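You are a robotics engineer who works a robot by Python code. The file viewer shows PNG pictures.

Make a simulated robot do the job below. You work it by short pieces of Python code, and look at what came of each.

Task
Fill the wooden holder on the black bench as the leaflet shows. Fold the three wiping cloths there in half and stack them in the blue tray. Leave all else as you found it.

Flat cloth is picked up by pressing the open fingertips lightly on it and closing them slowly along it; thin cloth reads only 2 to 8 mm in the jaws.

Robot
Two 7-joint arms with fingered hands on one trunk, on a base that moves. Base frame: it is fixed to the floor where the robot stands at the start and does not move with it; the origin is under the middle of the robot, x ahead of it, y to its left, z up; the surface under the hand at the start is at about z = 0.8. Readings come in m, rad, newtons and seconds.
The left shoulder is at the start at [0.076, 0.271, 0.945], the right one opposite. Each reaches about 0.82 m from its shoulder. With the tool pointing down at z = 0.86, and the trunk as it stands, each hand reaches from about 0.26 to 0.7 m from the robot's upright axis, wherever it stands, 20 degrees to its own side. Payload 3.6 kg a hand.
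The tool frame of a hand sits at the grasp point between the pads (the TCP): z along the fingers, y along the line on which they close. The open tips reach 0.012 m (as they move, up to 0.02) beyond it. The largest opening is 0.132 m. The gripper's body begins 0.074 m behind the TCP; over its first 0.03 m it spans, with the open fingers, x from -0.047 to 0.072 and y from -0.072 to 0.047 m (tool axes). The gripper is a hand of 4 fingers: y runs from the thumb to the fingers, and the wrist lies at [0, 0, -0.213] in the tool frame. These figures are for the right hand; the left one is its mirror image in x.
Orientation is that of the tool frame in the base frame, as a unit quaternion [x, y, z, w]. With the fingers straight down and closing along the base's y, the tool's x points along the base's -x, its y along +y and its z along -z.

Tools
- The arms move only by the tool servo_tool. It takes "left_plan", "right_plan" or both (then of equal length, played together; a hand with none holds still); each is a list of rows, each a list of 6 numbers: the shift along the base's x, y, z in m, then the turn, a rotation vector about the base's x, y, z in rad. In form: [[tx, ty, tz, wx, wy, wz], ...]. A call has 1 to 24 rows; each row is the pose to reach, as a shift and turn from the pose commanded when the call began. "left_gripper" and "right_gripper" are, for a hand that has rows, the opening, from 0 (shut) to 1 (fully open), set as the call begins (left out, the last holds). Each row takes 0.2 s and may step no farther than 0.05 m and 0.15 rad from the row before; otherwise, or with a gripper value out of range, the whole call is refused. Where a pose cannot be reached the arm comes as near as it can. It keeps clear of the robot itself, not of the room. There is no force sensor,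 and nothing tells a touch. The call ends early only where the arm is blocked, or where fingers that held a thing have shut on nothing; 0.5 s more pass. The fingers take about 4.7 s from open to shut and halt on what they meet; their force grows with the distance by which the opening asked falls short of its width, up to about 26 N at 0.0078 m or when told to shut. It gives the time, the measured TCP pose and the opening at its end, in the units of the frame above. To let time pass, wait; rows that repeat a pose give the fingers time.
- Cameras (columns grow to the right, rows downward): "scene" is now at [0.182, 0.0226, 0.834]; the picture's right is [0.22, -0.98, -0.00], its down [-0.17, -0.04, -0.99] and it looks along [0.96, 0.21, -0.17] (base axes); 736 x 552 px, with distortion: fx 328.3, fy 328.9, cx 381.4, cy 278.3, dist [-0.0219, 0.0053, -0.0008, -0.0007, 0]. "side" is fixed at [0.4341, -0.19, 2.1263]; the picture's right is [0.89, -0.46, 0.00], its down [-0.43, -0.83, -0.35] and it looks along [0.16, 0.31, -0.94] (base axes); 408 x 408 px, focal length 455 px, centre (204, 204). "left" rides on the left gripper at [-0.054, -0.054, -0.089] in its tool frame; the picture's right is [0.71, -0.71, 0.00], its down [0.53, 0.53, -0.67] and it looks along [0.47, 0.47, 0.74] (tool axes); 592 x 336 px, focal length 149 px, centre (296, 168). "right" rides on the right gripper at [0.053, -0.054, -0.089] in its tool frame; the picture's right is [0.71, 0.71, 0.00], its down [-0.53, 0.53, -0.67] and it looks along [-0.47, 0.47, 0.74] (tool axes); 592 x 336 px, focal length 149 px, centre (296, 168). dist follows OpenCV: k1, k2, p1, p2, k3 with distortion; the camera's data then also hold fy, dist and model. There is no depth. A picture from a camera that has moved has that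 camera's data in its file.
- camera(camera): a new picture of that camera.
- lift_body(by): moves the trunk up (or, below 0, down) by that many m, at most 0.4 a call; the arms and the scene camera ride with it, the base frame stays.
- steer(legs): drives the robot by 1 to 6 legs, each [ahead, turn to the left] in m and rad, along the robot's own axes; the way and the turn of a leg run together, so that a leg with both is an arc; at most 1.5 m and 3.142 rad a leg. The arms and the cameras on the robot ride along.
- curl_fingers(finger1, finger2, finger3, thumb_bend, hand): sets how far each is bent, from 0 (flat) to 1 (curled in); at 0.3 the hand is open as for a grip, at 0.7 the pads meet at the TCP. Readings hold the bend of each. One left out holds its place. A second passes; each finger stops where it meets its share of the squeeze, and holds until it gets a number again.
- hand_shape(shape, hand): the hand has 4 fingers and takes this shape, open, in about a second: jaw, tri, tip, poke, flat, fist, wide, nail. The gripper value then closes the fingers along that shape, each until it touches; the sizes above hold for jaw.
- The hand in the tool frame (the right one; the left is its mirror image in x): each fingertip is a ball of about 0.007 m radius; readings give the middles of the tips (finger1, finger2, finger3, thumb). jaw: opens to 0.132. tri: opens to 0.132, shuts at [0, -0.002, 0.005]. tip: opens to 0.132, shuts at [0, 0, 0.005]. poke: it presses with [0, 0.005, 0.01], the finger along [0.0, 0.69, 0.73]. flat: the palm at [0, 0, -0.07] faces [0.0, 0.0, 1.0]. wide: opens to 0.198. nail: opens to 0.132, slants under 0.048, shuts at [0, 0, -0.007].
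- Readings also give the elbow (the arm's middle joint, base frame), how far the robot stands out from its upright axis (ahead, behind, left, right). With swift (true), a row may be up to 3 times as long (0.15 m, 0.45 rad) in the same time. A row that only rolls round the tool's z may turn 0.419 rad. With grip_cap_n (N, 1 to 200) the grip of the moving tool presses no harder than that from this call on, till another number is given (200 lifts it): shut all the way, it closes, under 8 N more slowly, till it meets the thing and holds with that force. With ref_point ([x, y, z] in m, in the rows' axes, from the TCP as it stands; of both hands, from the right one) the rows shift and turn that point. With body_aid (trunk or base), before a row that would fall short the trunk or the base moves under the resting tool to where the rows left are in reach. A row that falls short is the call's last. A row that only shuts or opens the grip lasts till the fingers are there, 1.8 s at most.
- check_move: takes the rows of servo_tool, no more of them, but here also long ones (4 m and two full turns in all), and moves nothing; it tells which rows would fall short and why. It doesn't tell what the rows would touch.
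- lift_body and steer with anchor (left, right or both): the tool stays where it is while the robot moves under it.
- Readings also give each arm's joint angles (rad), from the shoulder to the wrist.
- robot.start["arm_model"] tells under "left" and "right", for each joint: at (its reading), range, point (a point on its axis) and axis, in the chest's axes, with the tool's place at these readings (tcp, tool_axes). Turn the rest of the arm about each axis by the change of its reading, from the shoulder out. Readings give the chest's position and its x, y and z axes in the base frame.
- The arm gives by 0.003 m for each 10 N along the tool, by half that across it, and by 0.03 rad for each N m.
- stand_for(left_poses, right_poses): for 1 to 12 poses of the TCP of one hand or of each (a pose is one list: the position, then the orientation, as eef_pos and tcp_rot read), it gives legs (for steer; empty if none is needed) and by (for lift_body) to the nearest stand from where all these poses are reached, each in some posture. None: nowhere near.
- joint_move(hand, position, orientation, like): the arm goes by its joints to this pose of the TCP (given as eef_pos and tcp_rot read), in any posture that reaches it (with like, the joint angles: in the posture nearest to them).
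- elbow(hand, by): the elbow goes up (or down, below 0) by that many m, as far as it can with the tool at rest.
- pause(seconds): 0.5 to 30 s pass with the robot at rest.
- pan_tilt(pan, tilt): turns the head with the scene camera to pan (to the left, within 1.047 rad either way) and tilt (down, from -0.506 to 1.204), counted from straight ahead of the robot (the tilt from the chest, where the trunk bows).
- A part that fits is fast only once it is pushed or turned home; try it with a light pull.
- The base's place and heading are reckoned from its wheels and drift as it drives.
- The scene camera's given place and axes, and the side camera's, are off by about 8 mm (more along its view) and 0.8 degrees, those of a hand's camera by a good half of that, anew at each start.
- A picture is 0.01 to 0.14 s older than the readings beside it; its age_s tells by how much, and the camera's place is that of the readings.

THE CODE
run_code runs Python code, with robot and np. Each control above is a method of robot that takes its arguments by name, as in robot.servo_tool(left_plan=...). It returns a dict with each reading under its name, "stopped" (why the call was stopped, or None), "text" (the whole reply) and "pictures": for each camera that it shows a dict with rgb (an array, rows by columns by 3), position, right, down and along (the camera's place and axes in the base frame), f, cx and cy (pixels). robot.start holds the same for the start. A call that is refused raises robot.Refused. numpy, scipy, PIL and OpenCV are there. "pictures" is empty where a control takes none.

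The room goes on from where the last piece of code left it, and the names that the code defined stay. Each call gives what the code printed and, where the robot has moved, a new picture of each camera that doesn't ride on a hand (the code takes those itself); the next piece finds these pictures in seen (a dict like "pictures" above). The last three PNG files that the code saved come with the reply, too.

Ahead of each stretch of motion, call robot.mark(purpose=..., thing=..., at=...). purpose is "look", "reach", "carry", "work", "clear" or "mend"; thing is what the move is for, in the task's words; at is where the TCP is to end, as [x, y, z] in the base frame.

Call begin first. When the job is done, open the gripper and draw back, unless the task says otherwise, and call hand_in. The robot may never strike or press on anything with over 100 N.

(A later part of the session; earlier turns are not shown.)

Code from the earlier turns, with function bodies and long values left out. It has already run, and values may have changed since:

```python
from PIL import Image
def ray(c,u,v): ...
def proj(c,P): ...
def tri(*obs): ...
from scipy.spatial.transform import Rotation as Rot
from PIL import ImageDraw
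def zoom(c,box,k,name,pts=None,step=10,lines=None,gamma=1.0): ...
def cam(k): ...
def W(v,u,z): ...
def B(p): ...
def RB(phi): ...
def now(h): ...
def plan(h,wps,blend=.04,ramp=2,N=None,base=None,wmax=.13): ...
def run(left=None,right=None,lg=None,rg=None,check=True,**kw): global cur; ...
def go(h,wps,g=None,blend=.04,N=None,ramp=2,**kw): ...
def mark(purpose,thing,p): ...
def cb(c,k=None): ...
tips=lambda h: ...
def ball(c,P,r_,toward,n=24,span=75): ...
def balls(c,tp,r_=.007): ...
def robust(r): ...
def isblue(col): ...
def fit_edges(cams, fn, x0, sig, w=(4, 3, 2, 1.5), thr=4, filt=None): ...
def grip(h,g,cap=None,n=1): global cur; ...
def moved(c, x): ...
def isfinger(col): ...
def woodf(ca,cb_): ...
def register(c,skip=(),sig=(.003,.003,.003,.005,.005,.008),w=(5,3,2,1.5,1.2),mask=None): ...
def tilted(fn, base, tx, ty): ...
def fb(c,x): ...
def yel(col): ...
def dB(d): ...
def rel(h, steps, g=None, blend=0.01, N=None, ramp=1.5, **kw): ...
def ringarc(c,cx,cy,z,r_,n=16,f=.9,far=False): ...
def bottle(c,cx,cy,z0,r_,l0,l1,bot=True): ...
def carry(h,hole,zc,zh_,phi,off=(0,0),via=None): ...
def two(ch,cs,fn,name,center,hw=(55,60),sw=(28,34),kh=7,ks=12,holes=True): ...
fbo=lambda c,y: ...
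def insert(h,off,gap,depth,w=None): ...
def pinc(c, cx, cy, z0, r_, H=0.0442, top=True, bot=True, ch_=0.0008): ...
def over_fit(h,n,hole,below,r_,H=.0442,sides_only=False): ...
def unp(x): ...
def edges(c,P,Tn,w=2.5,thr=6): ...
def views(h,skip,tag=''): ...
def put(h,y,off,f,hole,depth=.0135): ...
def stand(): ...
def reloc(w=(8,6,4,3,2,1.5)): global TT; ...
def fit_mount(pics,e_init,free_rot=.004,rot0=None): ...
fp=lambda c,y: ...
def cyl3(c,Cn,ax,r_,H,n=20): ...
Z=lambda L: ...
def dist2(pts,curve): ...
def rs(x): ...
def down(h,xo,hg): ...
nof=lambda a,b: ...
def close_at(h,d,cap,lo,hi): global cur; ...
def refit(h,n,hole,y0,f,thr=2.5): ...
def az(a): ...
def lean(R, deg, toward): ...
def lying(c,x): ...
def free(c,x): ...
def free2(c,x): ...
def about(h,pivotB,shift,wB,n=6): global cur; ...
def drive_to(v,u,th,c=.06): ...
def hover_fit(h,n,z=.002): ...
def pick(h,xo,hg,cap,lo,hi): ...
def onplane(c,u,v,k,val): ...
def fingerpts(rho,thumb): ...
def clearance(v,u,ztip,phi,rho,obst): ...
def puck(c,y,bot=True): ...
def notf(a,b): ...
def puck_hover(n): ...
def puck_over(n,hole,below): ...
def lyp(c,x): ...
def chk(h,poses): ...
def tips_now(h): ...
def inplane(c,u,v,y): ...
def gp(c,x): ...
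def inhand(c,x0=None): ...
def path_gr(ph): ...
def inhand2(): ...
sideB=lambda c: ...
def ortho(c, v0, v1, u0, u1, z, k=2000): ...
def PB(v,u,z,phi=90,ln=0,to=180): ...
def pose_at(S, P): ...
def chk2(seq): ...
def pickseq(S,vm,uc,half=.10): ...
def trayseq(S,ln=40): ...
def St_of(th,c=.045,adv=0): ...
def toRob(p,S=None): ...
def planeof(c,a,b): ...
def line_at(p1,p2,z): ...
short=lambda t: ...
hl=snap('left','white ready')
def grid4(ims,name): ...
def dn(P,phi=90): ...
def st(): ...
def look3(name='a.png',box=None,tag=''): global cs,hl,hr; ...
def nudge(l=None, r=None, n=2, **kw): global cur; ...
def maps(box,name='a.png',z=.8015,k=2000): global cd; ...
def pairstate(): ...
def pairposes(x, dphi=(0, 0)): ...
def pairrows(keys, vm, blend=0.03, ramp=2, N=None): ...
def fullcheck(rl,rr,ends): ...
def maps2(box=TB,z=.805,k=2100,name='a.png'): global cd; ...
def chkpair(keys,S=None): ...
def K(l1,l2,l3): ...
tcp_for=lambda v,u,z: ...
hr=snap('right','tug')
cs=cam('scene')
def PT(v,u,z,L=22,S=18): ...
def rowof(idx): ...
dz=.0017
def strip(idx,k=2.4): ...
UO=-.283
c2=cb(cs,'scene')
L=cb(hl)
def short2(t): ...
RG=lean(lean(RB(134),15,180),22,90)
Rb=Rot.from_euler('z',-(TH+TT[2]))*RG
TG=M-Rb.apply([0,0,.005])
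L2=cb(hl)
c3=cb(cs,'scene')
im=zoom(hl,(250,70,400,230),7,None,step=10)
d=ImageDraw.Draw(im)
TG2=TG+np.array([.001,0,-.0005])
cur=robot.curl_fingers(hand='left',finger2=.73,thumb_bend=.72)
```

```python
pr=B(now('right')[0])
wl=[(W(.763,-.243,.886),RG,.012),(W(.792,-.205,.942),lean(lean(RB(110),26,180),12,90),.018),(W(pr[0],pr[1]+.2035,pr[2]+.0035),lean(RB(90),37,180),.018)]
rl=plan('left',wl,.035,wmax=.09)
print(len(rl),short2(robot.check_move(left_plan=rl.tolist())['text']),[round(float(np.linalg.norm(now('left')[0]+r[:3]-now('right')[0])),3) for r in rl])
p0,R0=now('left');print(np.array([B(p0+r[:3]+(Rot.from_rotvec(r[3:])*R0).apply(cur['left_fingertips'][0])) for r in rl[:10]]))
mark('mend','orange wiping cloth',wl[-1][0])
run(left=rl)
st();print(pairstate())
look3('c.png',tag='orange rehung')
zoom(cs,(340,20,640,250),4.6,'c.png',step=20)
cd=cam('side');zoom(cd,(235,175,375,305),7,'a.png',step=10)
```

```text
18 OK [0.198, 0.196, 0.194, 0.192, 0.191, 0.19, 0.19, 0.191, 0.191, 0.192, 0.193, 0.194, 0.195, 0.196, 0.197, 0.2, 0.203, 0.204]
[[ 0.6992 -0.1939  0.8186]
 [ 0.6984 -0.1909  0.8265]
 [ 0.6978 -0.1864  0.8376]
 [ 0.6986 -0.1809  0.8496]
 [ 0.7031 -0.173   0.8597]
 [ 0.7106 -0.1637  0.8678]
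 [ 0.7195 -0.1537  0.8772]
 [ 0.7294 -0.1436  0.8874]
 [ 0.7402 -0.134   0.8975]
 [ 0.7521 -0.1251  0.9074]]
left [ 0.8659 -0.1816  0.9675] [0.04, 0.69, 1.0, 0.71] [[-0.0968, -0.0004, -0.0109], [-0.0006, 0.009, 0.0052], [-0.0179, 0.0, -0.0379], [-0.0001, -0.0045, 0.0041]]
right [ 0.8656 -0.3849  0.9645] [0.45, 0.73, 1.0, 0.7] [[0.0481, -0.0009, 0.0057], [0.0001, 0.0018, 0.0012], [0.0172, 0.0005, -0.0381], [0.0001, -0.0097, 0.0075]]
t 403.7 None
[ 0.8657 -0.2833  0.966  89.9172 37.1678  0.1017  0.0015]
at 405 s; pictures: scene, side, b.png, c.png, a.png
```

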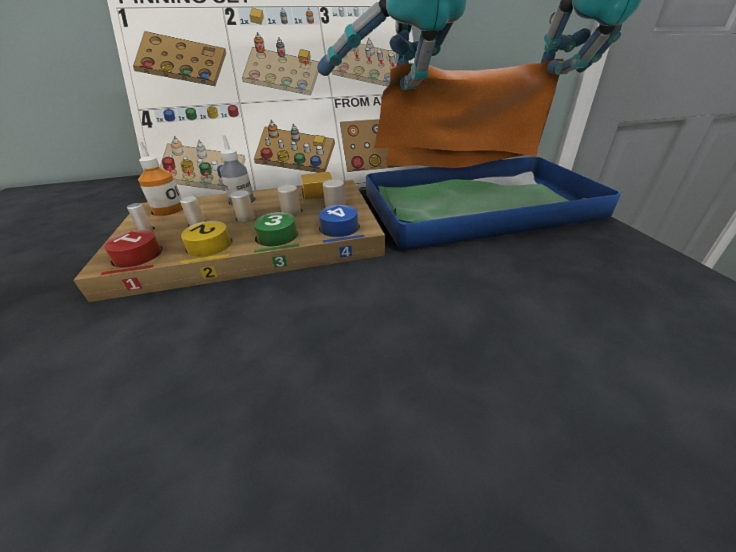

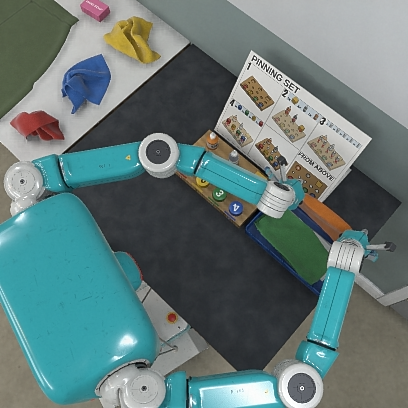

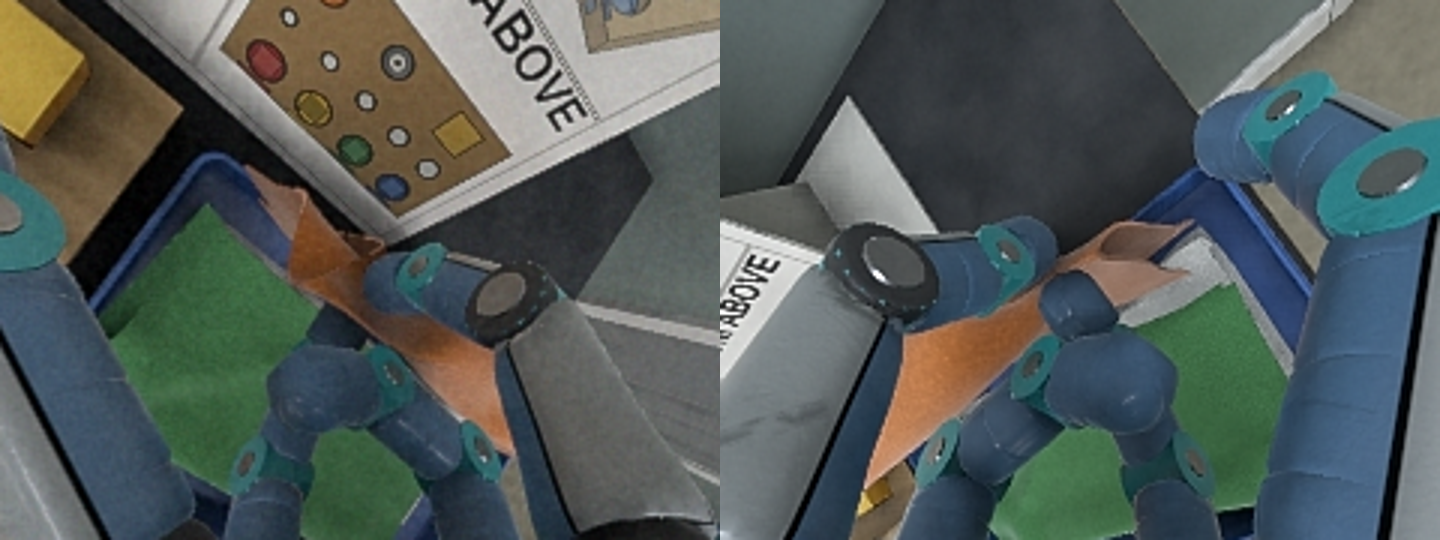

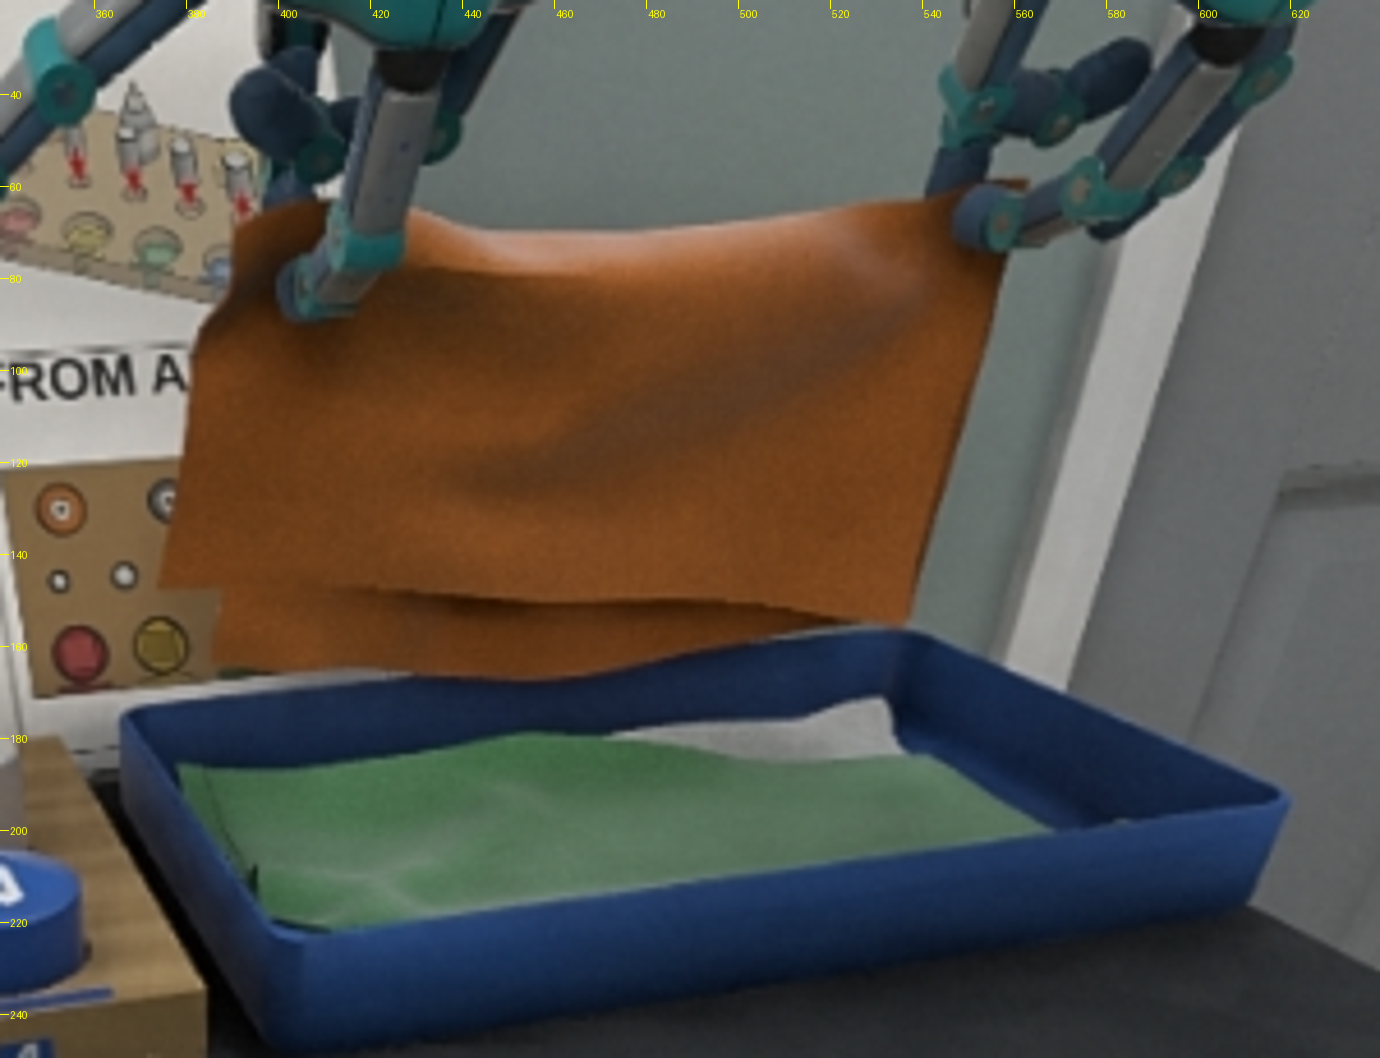

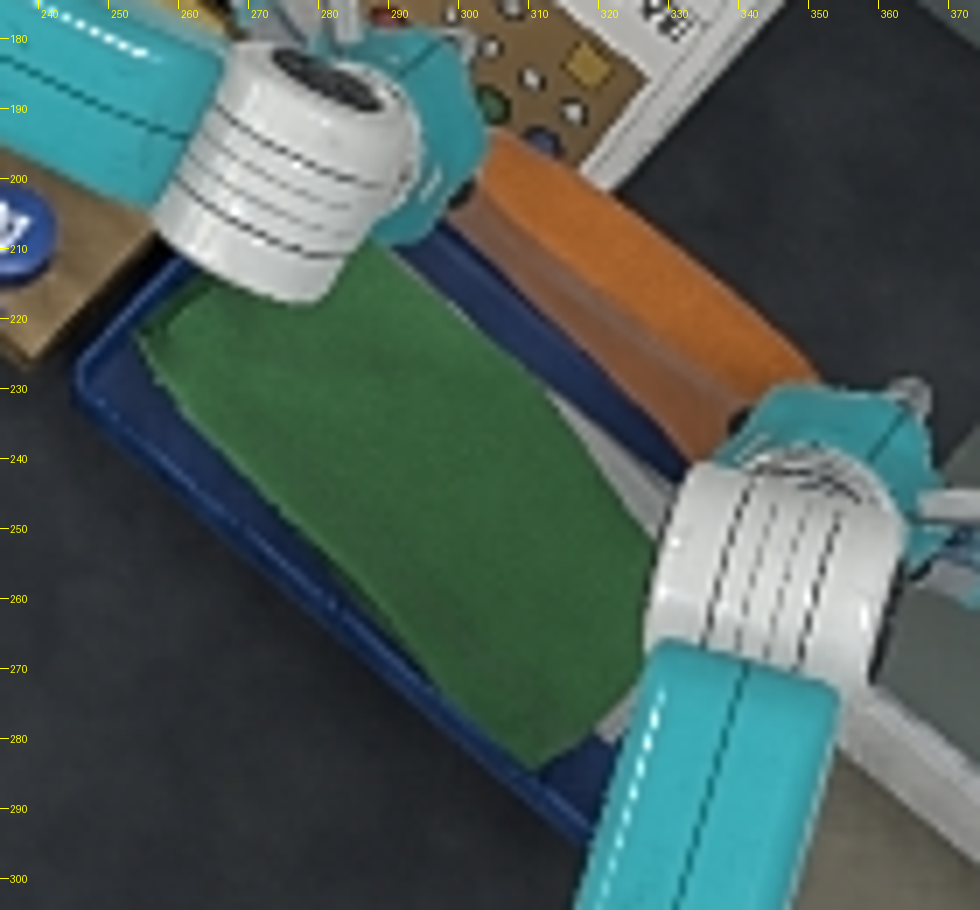

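```python
c3=cb(cs,'scene');L3=cb(hl);R3=cb(hr)
print('near L',tri((c3,374,146.5),(L3,257.8,114.6)))
print('near R',tri((c3,537,155.5),(R3,332.4,150.2)))
print('far R',tri((c3,535,154),(R3,334.5,133.2)))
for v in(.88,.89,.90,.91):
    o,d=ray(c3,385.5,163.5);o2,d2=ray(c3,455,167);o3,d3=ray(c3,455,150);print(v,o+d*(v-o[0])/d[0],o2+d2*(v-o2[0])/d2[0],o3+d3*(v-o3[0])/d3[0])
a=zoom(hl,(245,100,345,190),7,None,step=10);b=zoom(hr,(260,100,360,190),7,None,step=10)
Image.fromarray(np.concatenate([np.array(a),np.array(b)],1)).save('b.png')
cur=robot.curl_fingers(hand='left',finger1=.45)
st()
```

```text
near L (array([ 0.8952, -0.1469,  0.87  ]), [0.0005, 0.0005])
near R (array([ 0.8557, -0.3892,  0.8484]), [0.0025, 0.0025])
far R (array([ 0.8745, -0.4025,  0.8441]), [0.0008, 0.0008])
0.88 [ 0.88   -0.1599  0.8493] [ 0.88   -0.2695  0.834 ] [ 0.88   -0.2665  0.8592]
0.89 [ 0.89   -0.1626  0.8462] [ 0.89   -0.2747  0.8306] [ 0.89   -0.2716  0.8564]
0.9 [ 0.9    -0.1654  0.8431] [ 0.9    -0.2799  0.8272] [ 0.9    -0.2767  0.8535]
0.91 [ 0.91   -0.1682  0.84  ] [ 0.91   -0.285   0.8237] [ 0.91   -0.2818  0.8506]
left [ 0.8658 -0.1814  0.9675] [0.29, 0.69, 1.0, 0.71] [[-0.0729, -0.0003, 0.0049], [-0.0006, 0.009, 0.0052], [-0.0179, 0.0, -0.0379], [-0.0001, -0.0045, 0.0041]]
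right [ 0.8656 -0.3849  0.9644] [0.45, 0.73, 1.0, 0.7] [[0.0481, -0.0009, 0.0057], [0.0001, 0.0018, 0.0012], [0.0172, 0.0005, -0.0381], [0.0001, -0.0097, 0.0075]]
t 405.5 None
at 406 s; pictures: scene, side, b.png
```

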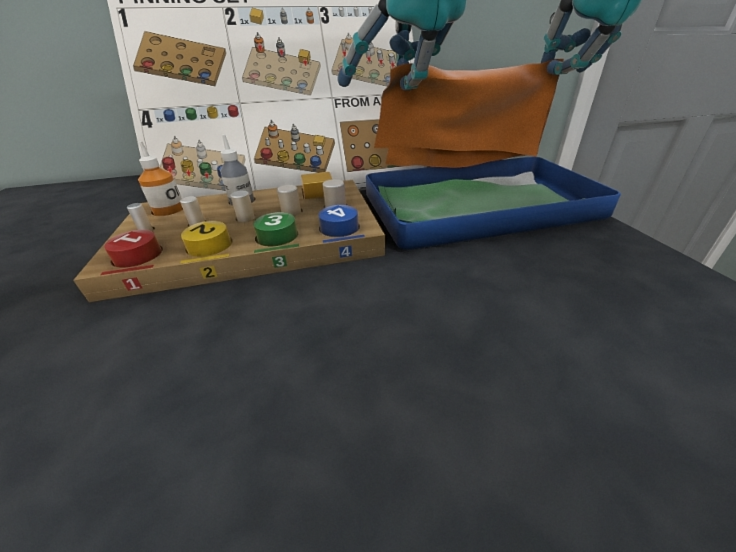

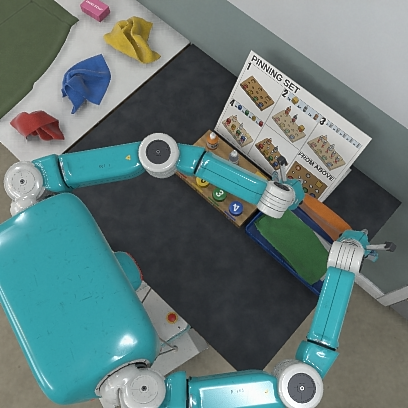

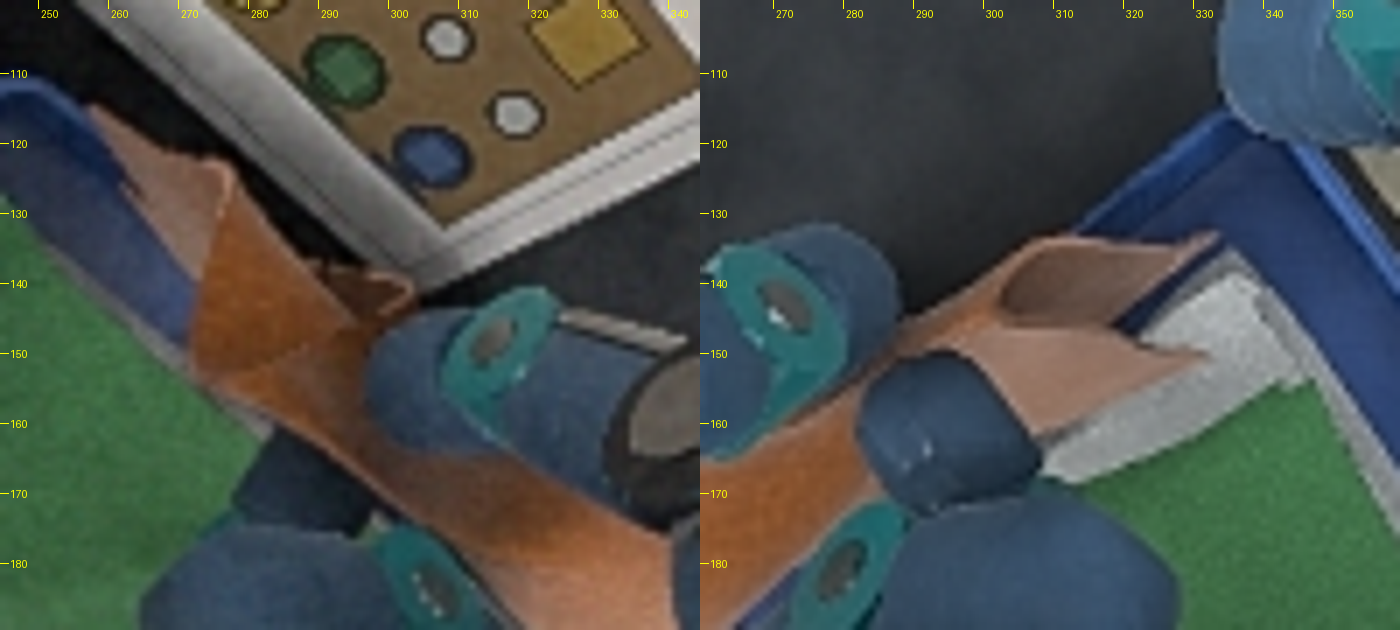

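```python
x=pairstate();hw=x[5]
keys=[[.84,UO,.977,90,31,hw,dz],[.78,UO,.977,90,16,hw,dz],[.748,UO,.964,90,9,hw,dz]]
rl,rr=pairrows(keys,[.016,.02,.014],blend=.03,ramp=2.5)
ends=[[.748,UO,.935,90,9,hw,dz],[.755,UO,.918,90,10,hw,dz],[.795,UO,.887,90,15,hw,dz],[.835,UO,.86,90,23,hw,dz]]
t=fullcheck(rl,rr,ends);print(len(rl),t)
if t.startswith('every'):
    mark('carry','orange wiping cloth',pairposes(np.array(keys[-1]))[1][0])
    run(rl,rr)
    st();print(pairstate())
    look3('c.png',tag='orange near')
    zoom(cs,(360,20,680,270),4.4,'c.png',step=20)
    cd=cam('side');zoom(cd,(235,175,375,305),7,'a.png',step=10)
```

```text
12 every row is in reach
left [ 0.7483 -0.1806  0.9657] [0.45, 0.69, 1.0, 0.7] [[-0.0475, -0.0003, 0.0049], [-0.0003, 0.0081, 0.0046], [-0.0179, 0.0, -0.0379], [0.0, -0.0058, 0.0052]]
right [ 0.748  -0.3846  0.9624] [0.45, 0.73, 1.0, 0.7] [[0.0481, -0.0009, 0.0057], [0.0, 0.0027, 0.0016], [0.0172, 0.0005, -0.0381], [0.0001, -0.0097, 0.0075]]
t 408.3 None
[ 0.7482 -0.2826  0.9641 89.9136  9.1014  0.102   0.0016]
at 409 s; pictures: scene, side, b.png, c.png, a.png
```

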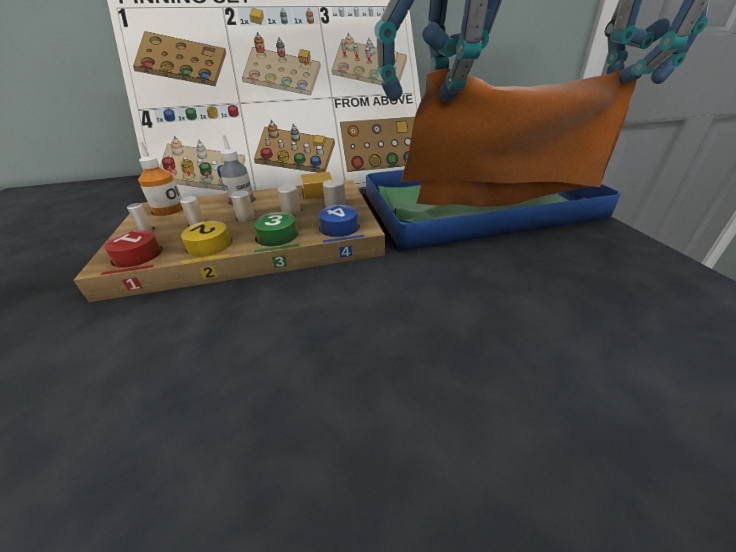

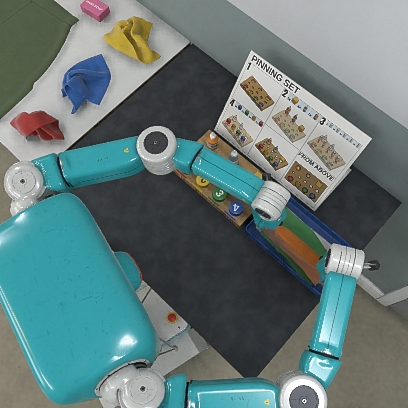

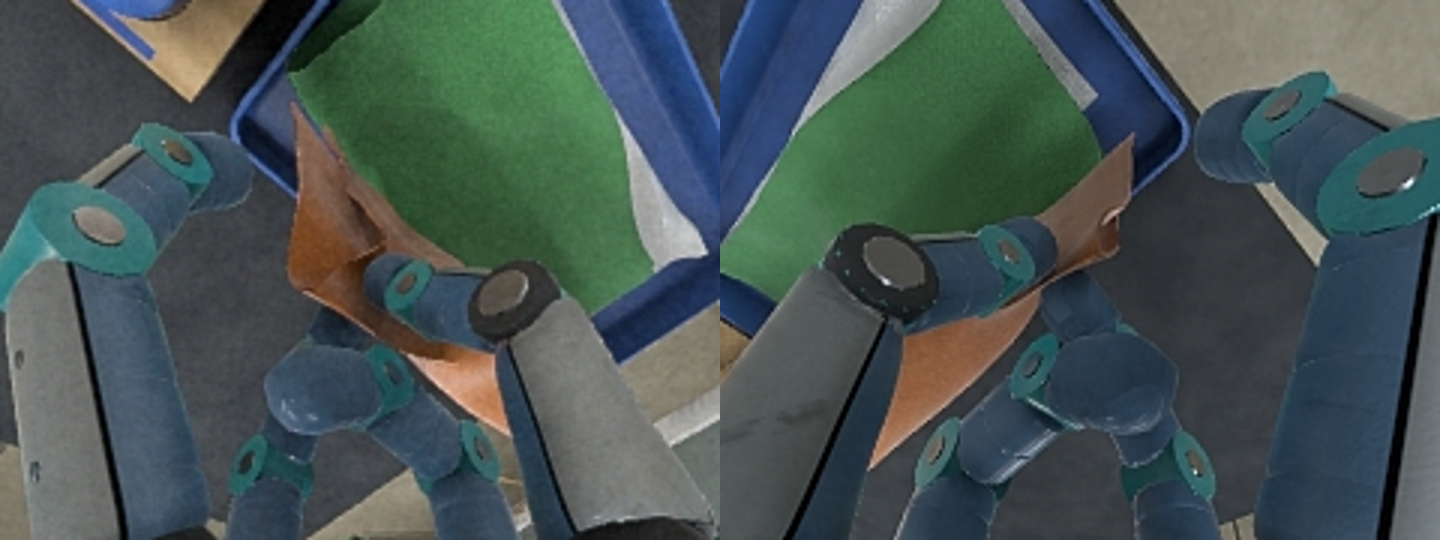

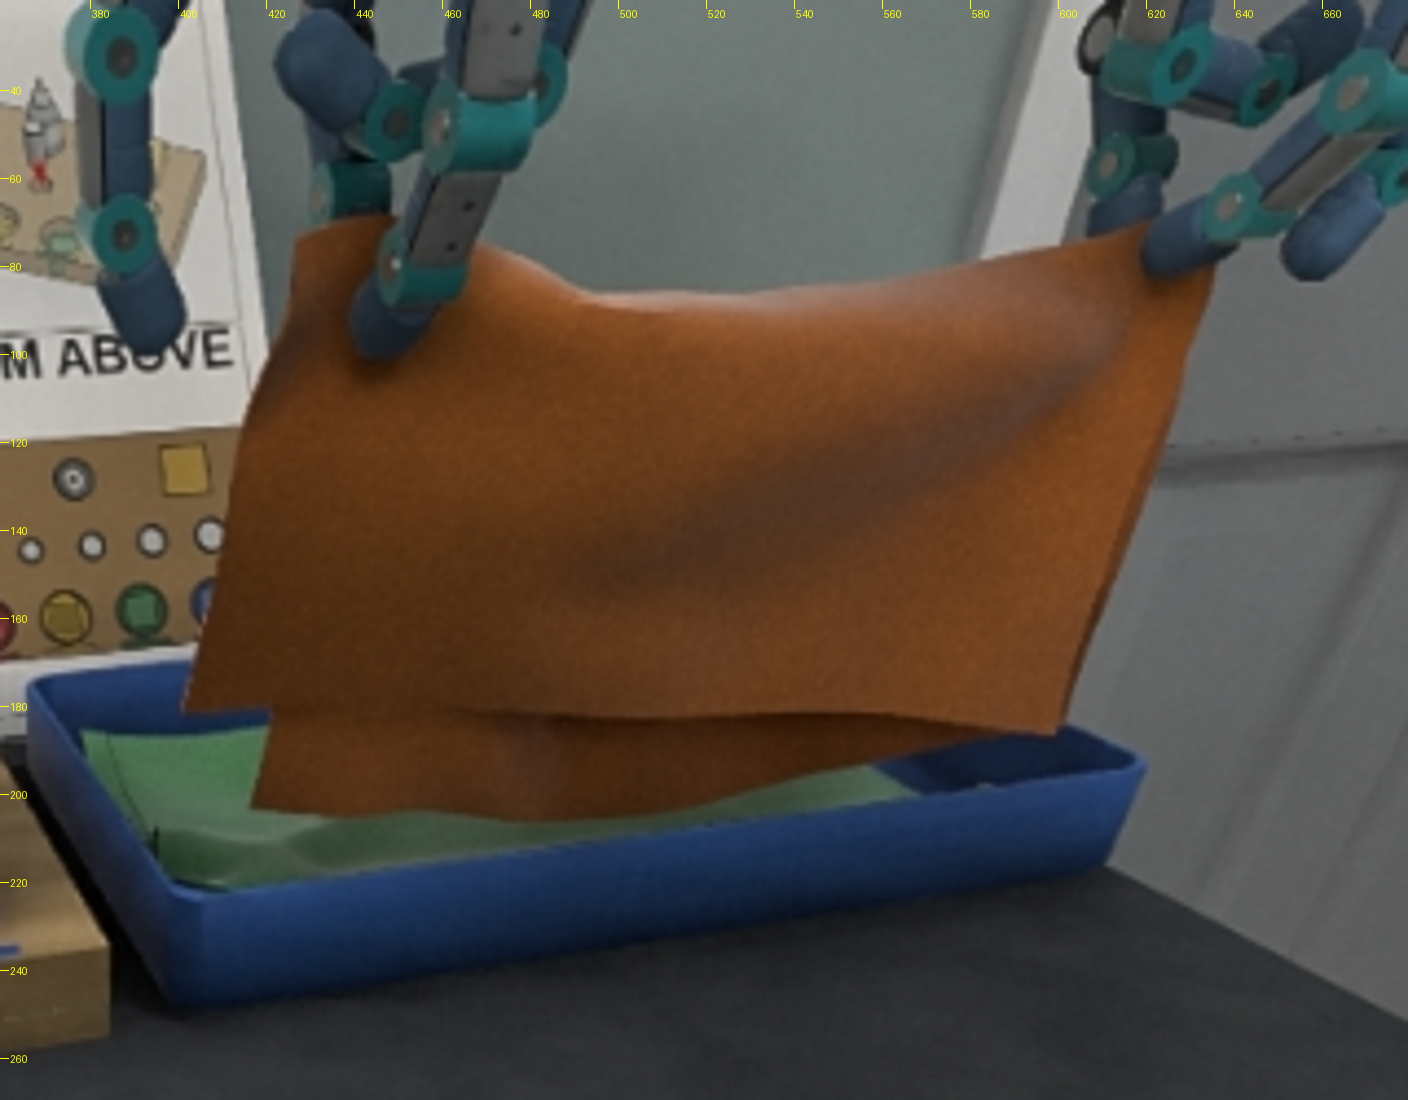

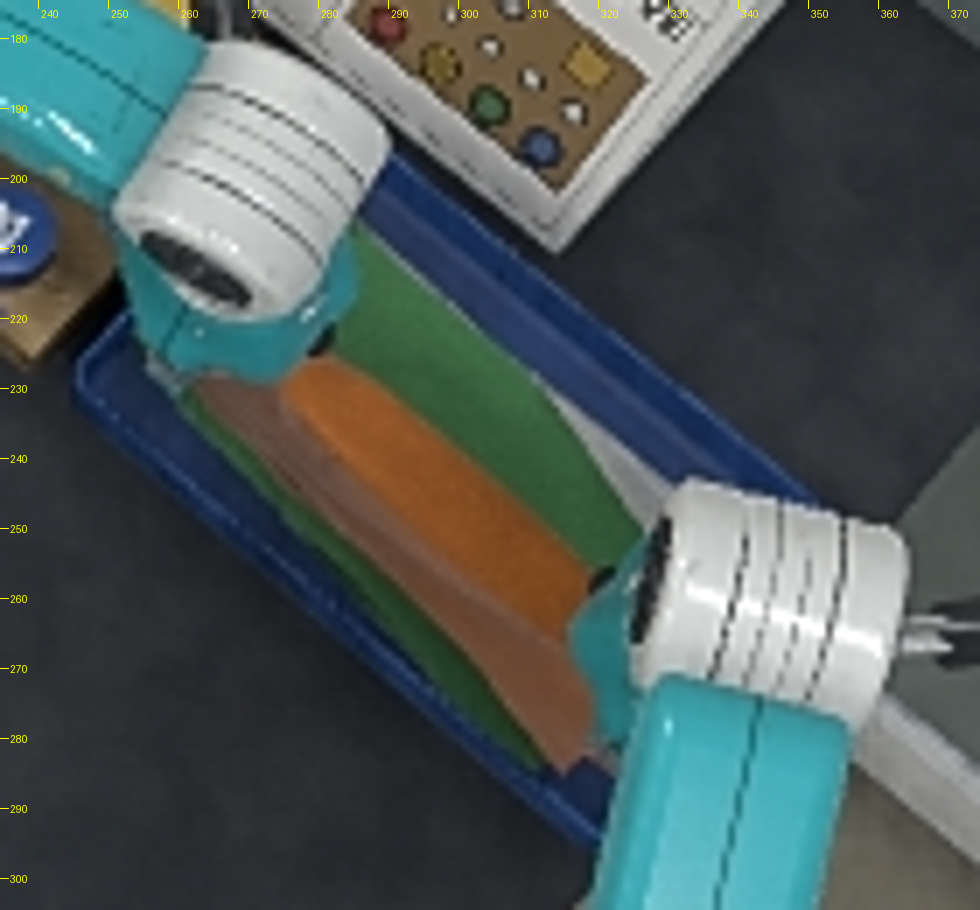

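```python
c3=cb(cs,'scene');L3=cb(hl);R3=cb(hr);S3=sideB(cd)
print('near L',tri((c3,400.5,180.8),(L3,176+292/3-.5,60+100/3-.5)))
print('far L',tri((c3,416.3,202.6),(L3,176+326/3-.5,60+126/3-.5)))
print('near R',tri((c3,599.5,186),(S3,315,285)))
print('far R',tri((c3,600.5,185),(R3,176+(1133-720)/3-.5,60+131/3-.5)))
for px in((480,206),(520,203),(560,192),(480,182),(540,181)):
    o,d=ray(c3,*px);print(px,[ (o+d*(v-o[0])/d[0]).round(3) for v in(.75,.765,.78)])
```

```text
near L (array([ 0.761 , -0.1435,  0.866 ]), [0.0004, 0.0004])
far L (array([ 0.7601, -0.1635,  0.8385]), [0.0002, 0.0002])
near R (array([ 0.7287, -0.3894,  0.8449]), [0.0002, 0.0002])
far R (array([ 0.745 , -0.405 ,  0.8393]), [0.0026, 0.0026])
(480, 206) [array([ 0.75 , -0.241,  0.829]), array([ 0.765, -0.251,  0.821]), array([ 0.78 , -0.26 ,  0.814])]
(520, 203) [array([ 0.75 , -0.297,  0.826]), array([ 0.765, -0.309,  0.818]), array([ 0.78 , -0.321,  0.81 ])]
(560, 192) [array([ 0.75 , -0.353,  0.833]), array([ 0.765, -0.368,  0.826]), array([ 0.78 , -0.383,  0.819])]
(480, 182) [array([ 0.75 , -0.236,  0.859]), array([ 0.765, -0.245,  0.852]), array([ 0.78 , -0.255,  0.846])]
(540, 181) [array([ 0.75 , -0.318,  0.851]), array([ 0.765, -0.331,  0.845]), array([ 0.78 , -0.344,  0.838])]
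at 409 s; pictures: none, as the robot has not moved
```

```python
keys=[[.7535,UO+.002,.946,94,9,hw,-.002],[.767,UO+.002,.922,95,10,hw,-.003],[.802,UO+.001,.891,93,15,hw,0],[.838,UO,.861,90.5,23,hw,dz]]
rl,rr=pairrows(keys,[.008,.009,.011,.010],blend=.02,ramp=2.5)
t=fullcheck(rl,rr,[keys[-1]]);print(len(rl),t)
if t.startswith('every'):
    mark('carry','orange wiping cloth',pairposes(np.array(keys[-1]))[1][0])
    run(rl,rr)
    st();print(pairstate())
    look3('c.png',tag='orange laid')
    zoom(cs,(350,90,650,270),4.6,'c.png',step=20)
    maps2(z=.822)
```

```text
19 left hand would fall short: row 17, 18, 19, 20 (row 17: the arm would meet the robot's body; short by 0.005 m and 0.017 rad; the last pose is in reach with the trunk moved by -0.05 m; with body_aid the robot looks for a place from which the rows are in reach)
at 409 s; pictures: scene, side
```

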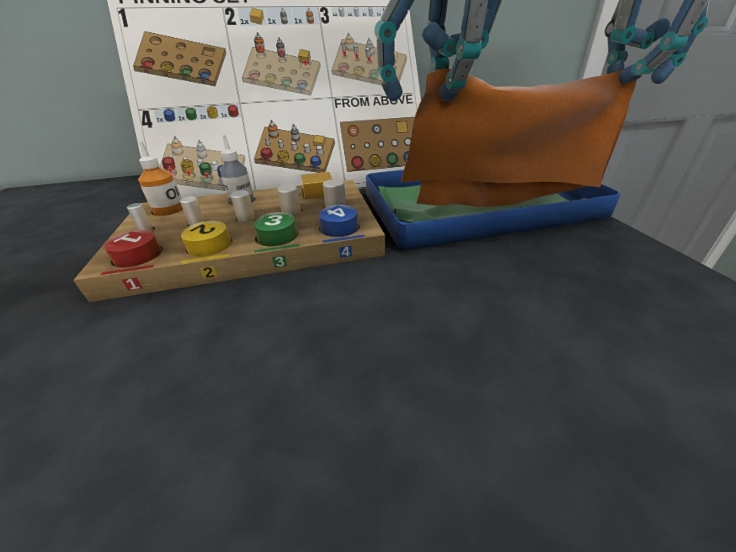

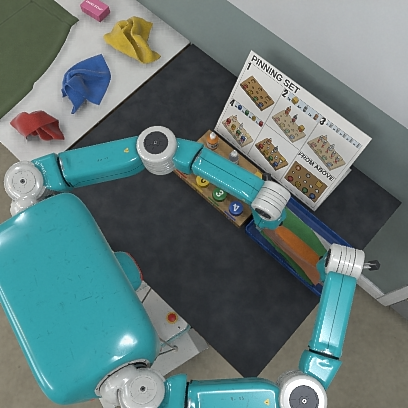

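```python
def addlean(rows,deg,toward=90):
    out=rows.copy();N=len(rows);s=np.linalg.norm(rows[:,:3],axis=1);s/=s[-1]
    for j in range(N): out[j,3:]=(lean(Rot.identity(),deg*s[j],toward)*Rot.from_rotvec(rows[j,3:])).as_rotvec()
    return out
keys[-1]=[.838,UO+.002,.862,90.5,23,hw,dz]
rl,rr=pairrows(keys,[.008,.009,.011,.010],blend=.02,ramp=2.5)
for dg in(0,3,5,7):
    r2=addlean(rl,dg);t=robot.check_move(left_plan=r2.tolist(),right_plan=rr.tolist())['text'];print(dg,short2(t))
    if t.startswith('every'): break
if t.startswith('every'):
    mark('carry','orange wiping cloth',pairposes(np.array(keys[-1]))[1][0])
    run(r2,rr)
    st();print(pairstate())
    look3('c.png',tag='orange laid')
    zoom(cs,(350,90,650,270),4.6,'c.png',step=20)
    maps2(z=.822)
```

```text
0 OK
left [ 0.8368 -0.1796  0.8639] [0.45, 0.69, 1.0, 0.7] [[-0.0475, -0.0003, 0.0049], [-0.0003, 0.0081, 0.0046], [-0.0179, 0.0, -0.0379], [0.0, -0.0058, 0.0052]]
right [ 0.839  -0.3828  0.86  ] [0.45, 0.73, 1.0, 0.7] [[0.0481, -0.0009, 0.0057], [0.0, 0.0027, 0.0016], [0.0172, 0.0005, -0.0381], [0.0001, -0.0097, 0.0075]]
t 413.4 None
[ 0.8379 -0.2812  0.8619 90.6227 22.7693  0.1016  0.002 ]
at 414 s; pictures: scene, side, b.png, c.png, a.png
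```

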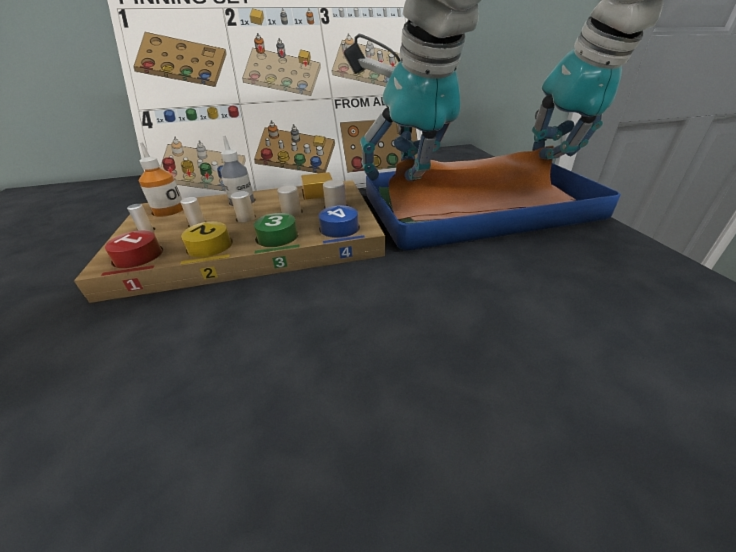

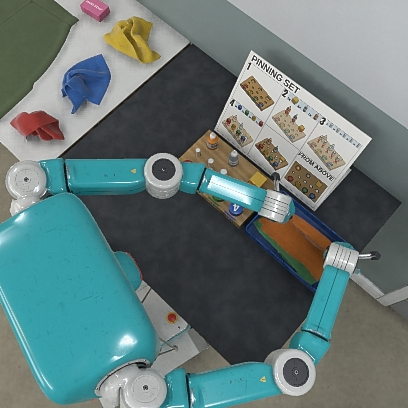

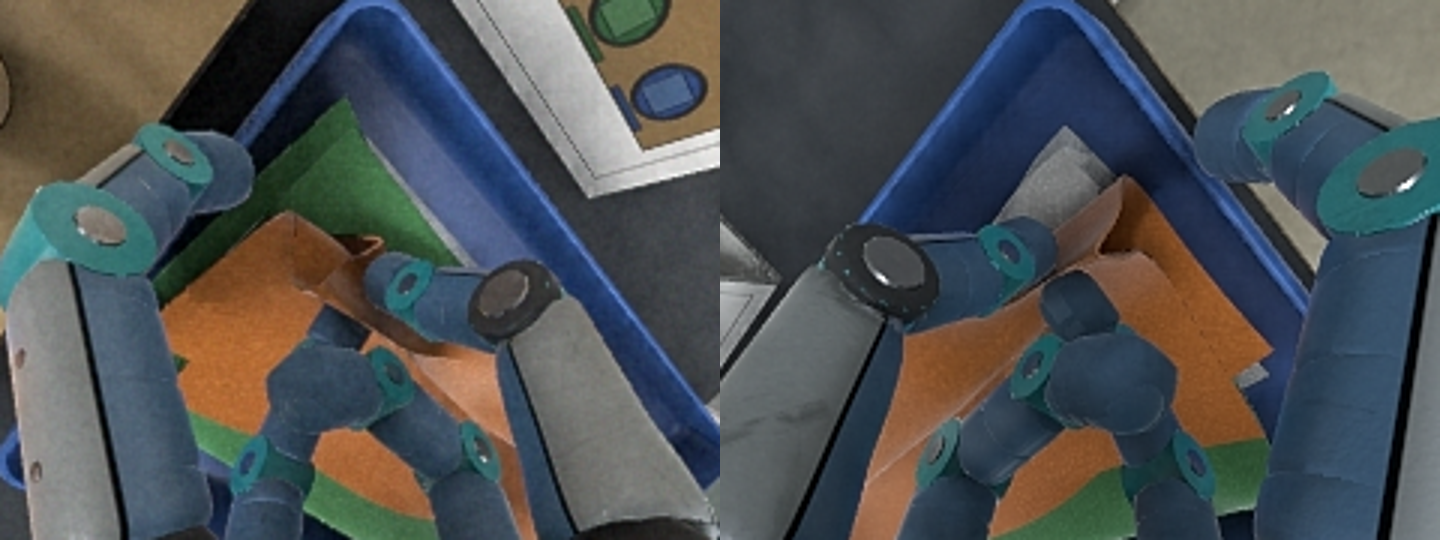

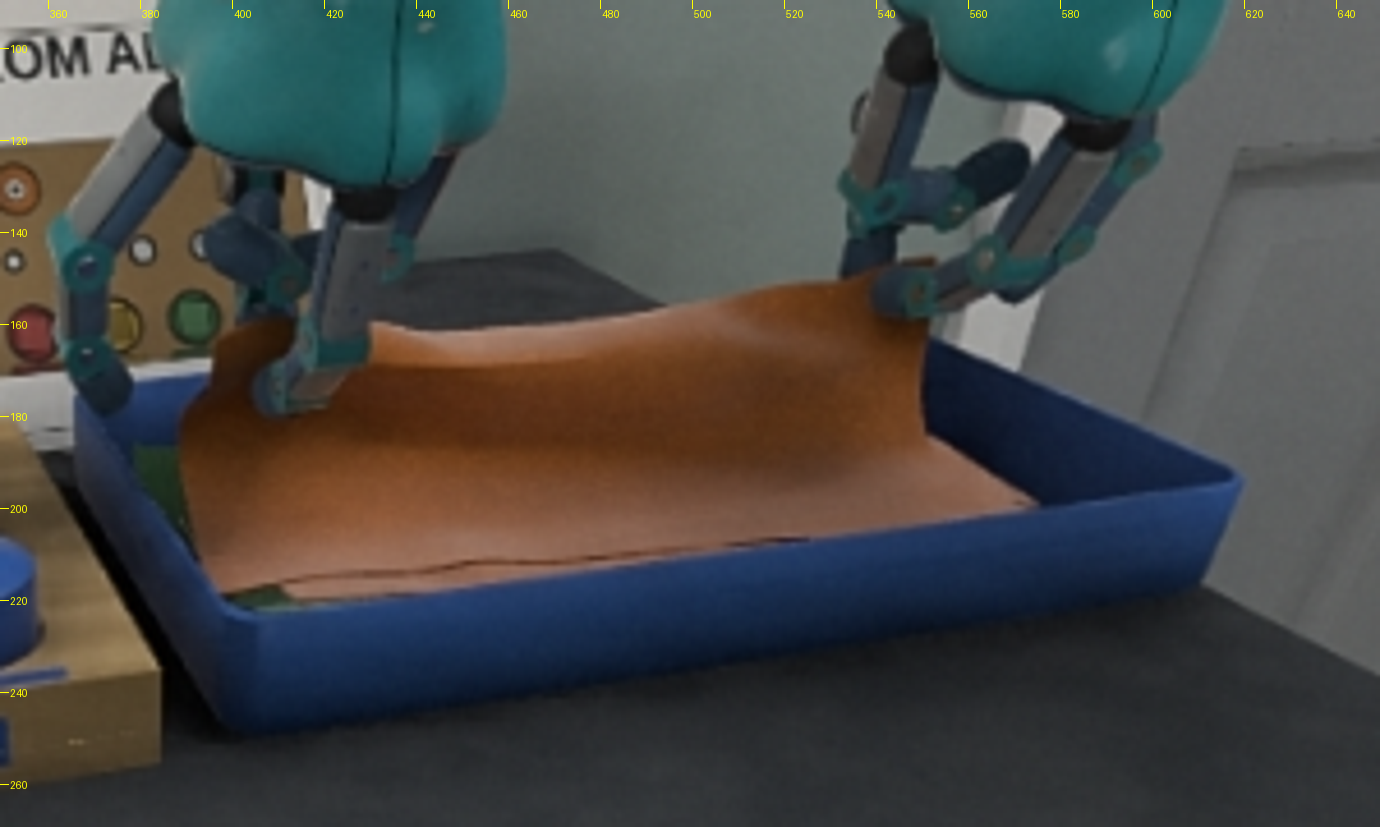

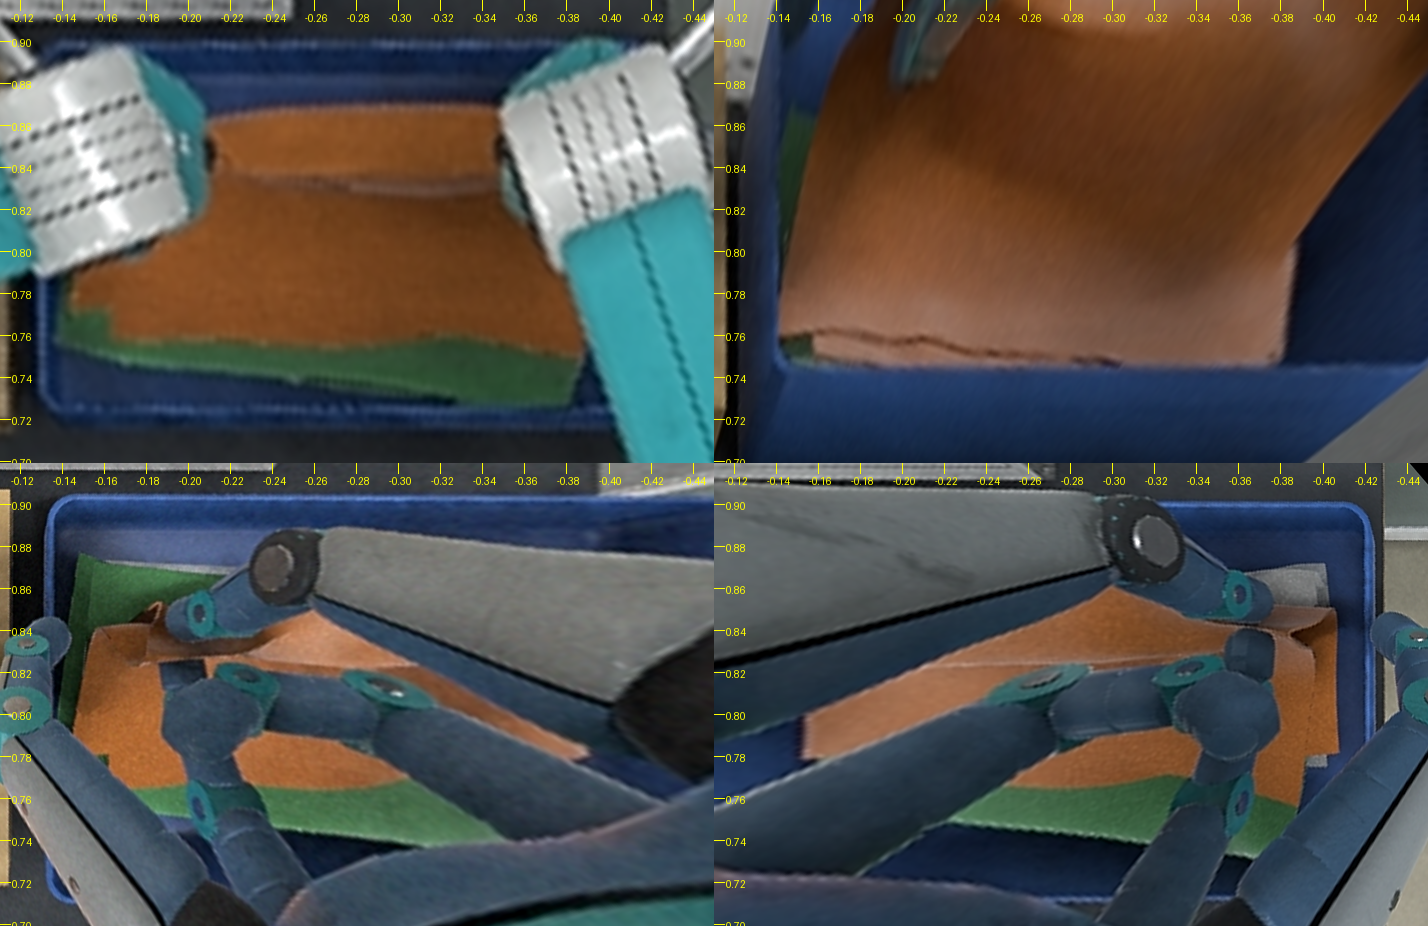

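```python
mark('clear','orange wiping cloth',now('right')[0])
for h in('left','right'): cur=robot.curl_fingers(hand=h,finger2=.69,thumb_bend=.55)
st()
look3('c.png',tag='orange let go')
zoom(cs,(350,90,650,270),4.6,'c.png',step=20)
maps2(z=.822)
```

```text
left [ 0.8367 -0.1796  0.8639] [0.45, 0.69, 1.0, 0.55] [[-0.0475, -0.0003, 0.0049], [0.0006, 0.0093, 0.005], [-0.0179, 0.0, -0.0379], [-0.0002, -0.0321, 0.0054]]
right [ 0.8391 -0.383   0.8601] [0.45, 0.69, 1.0, 0.55] [[0.0481, -0.0009, 0.0057], [0.0004, 0.0079, 0.0049], [0.0172, 0.0005, -0.0381], [0.0004, -0.0303, 0.0044]]
t 415.5 None
at 415 s; pictures: scene, side, b.png, c.png, a.png
```

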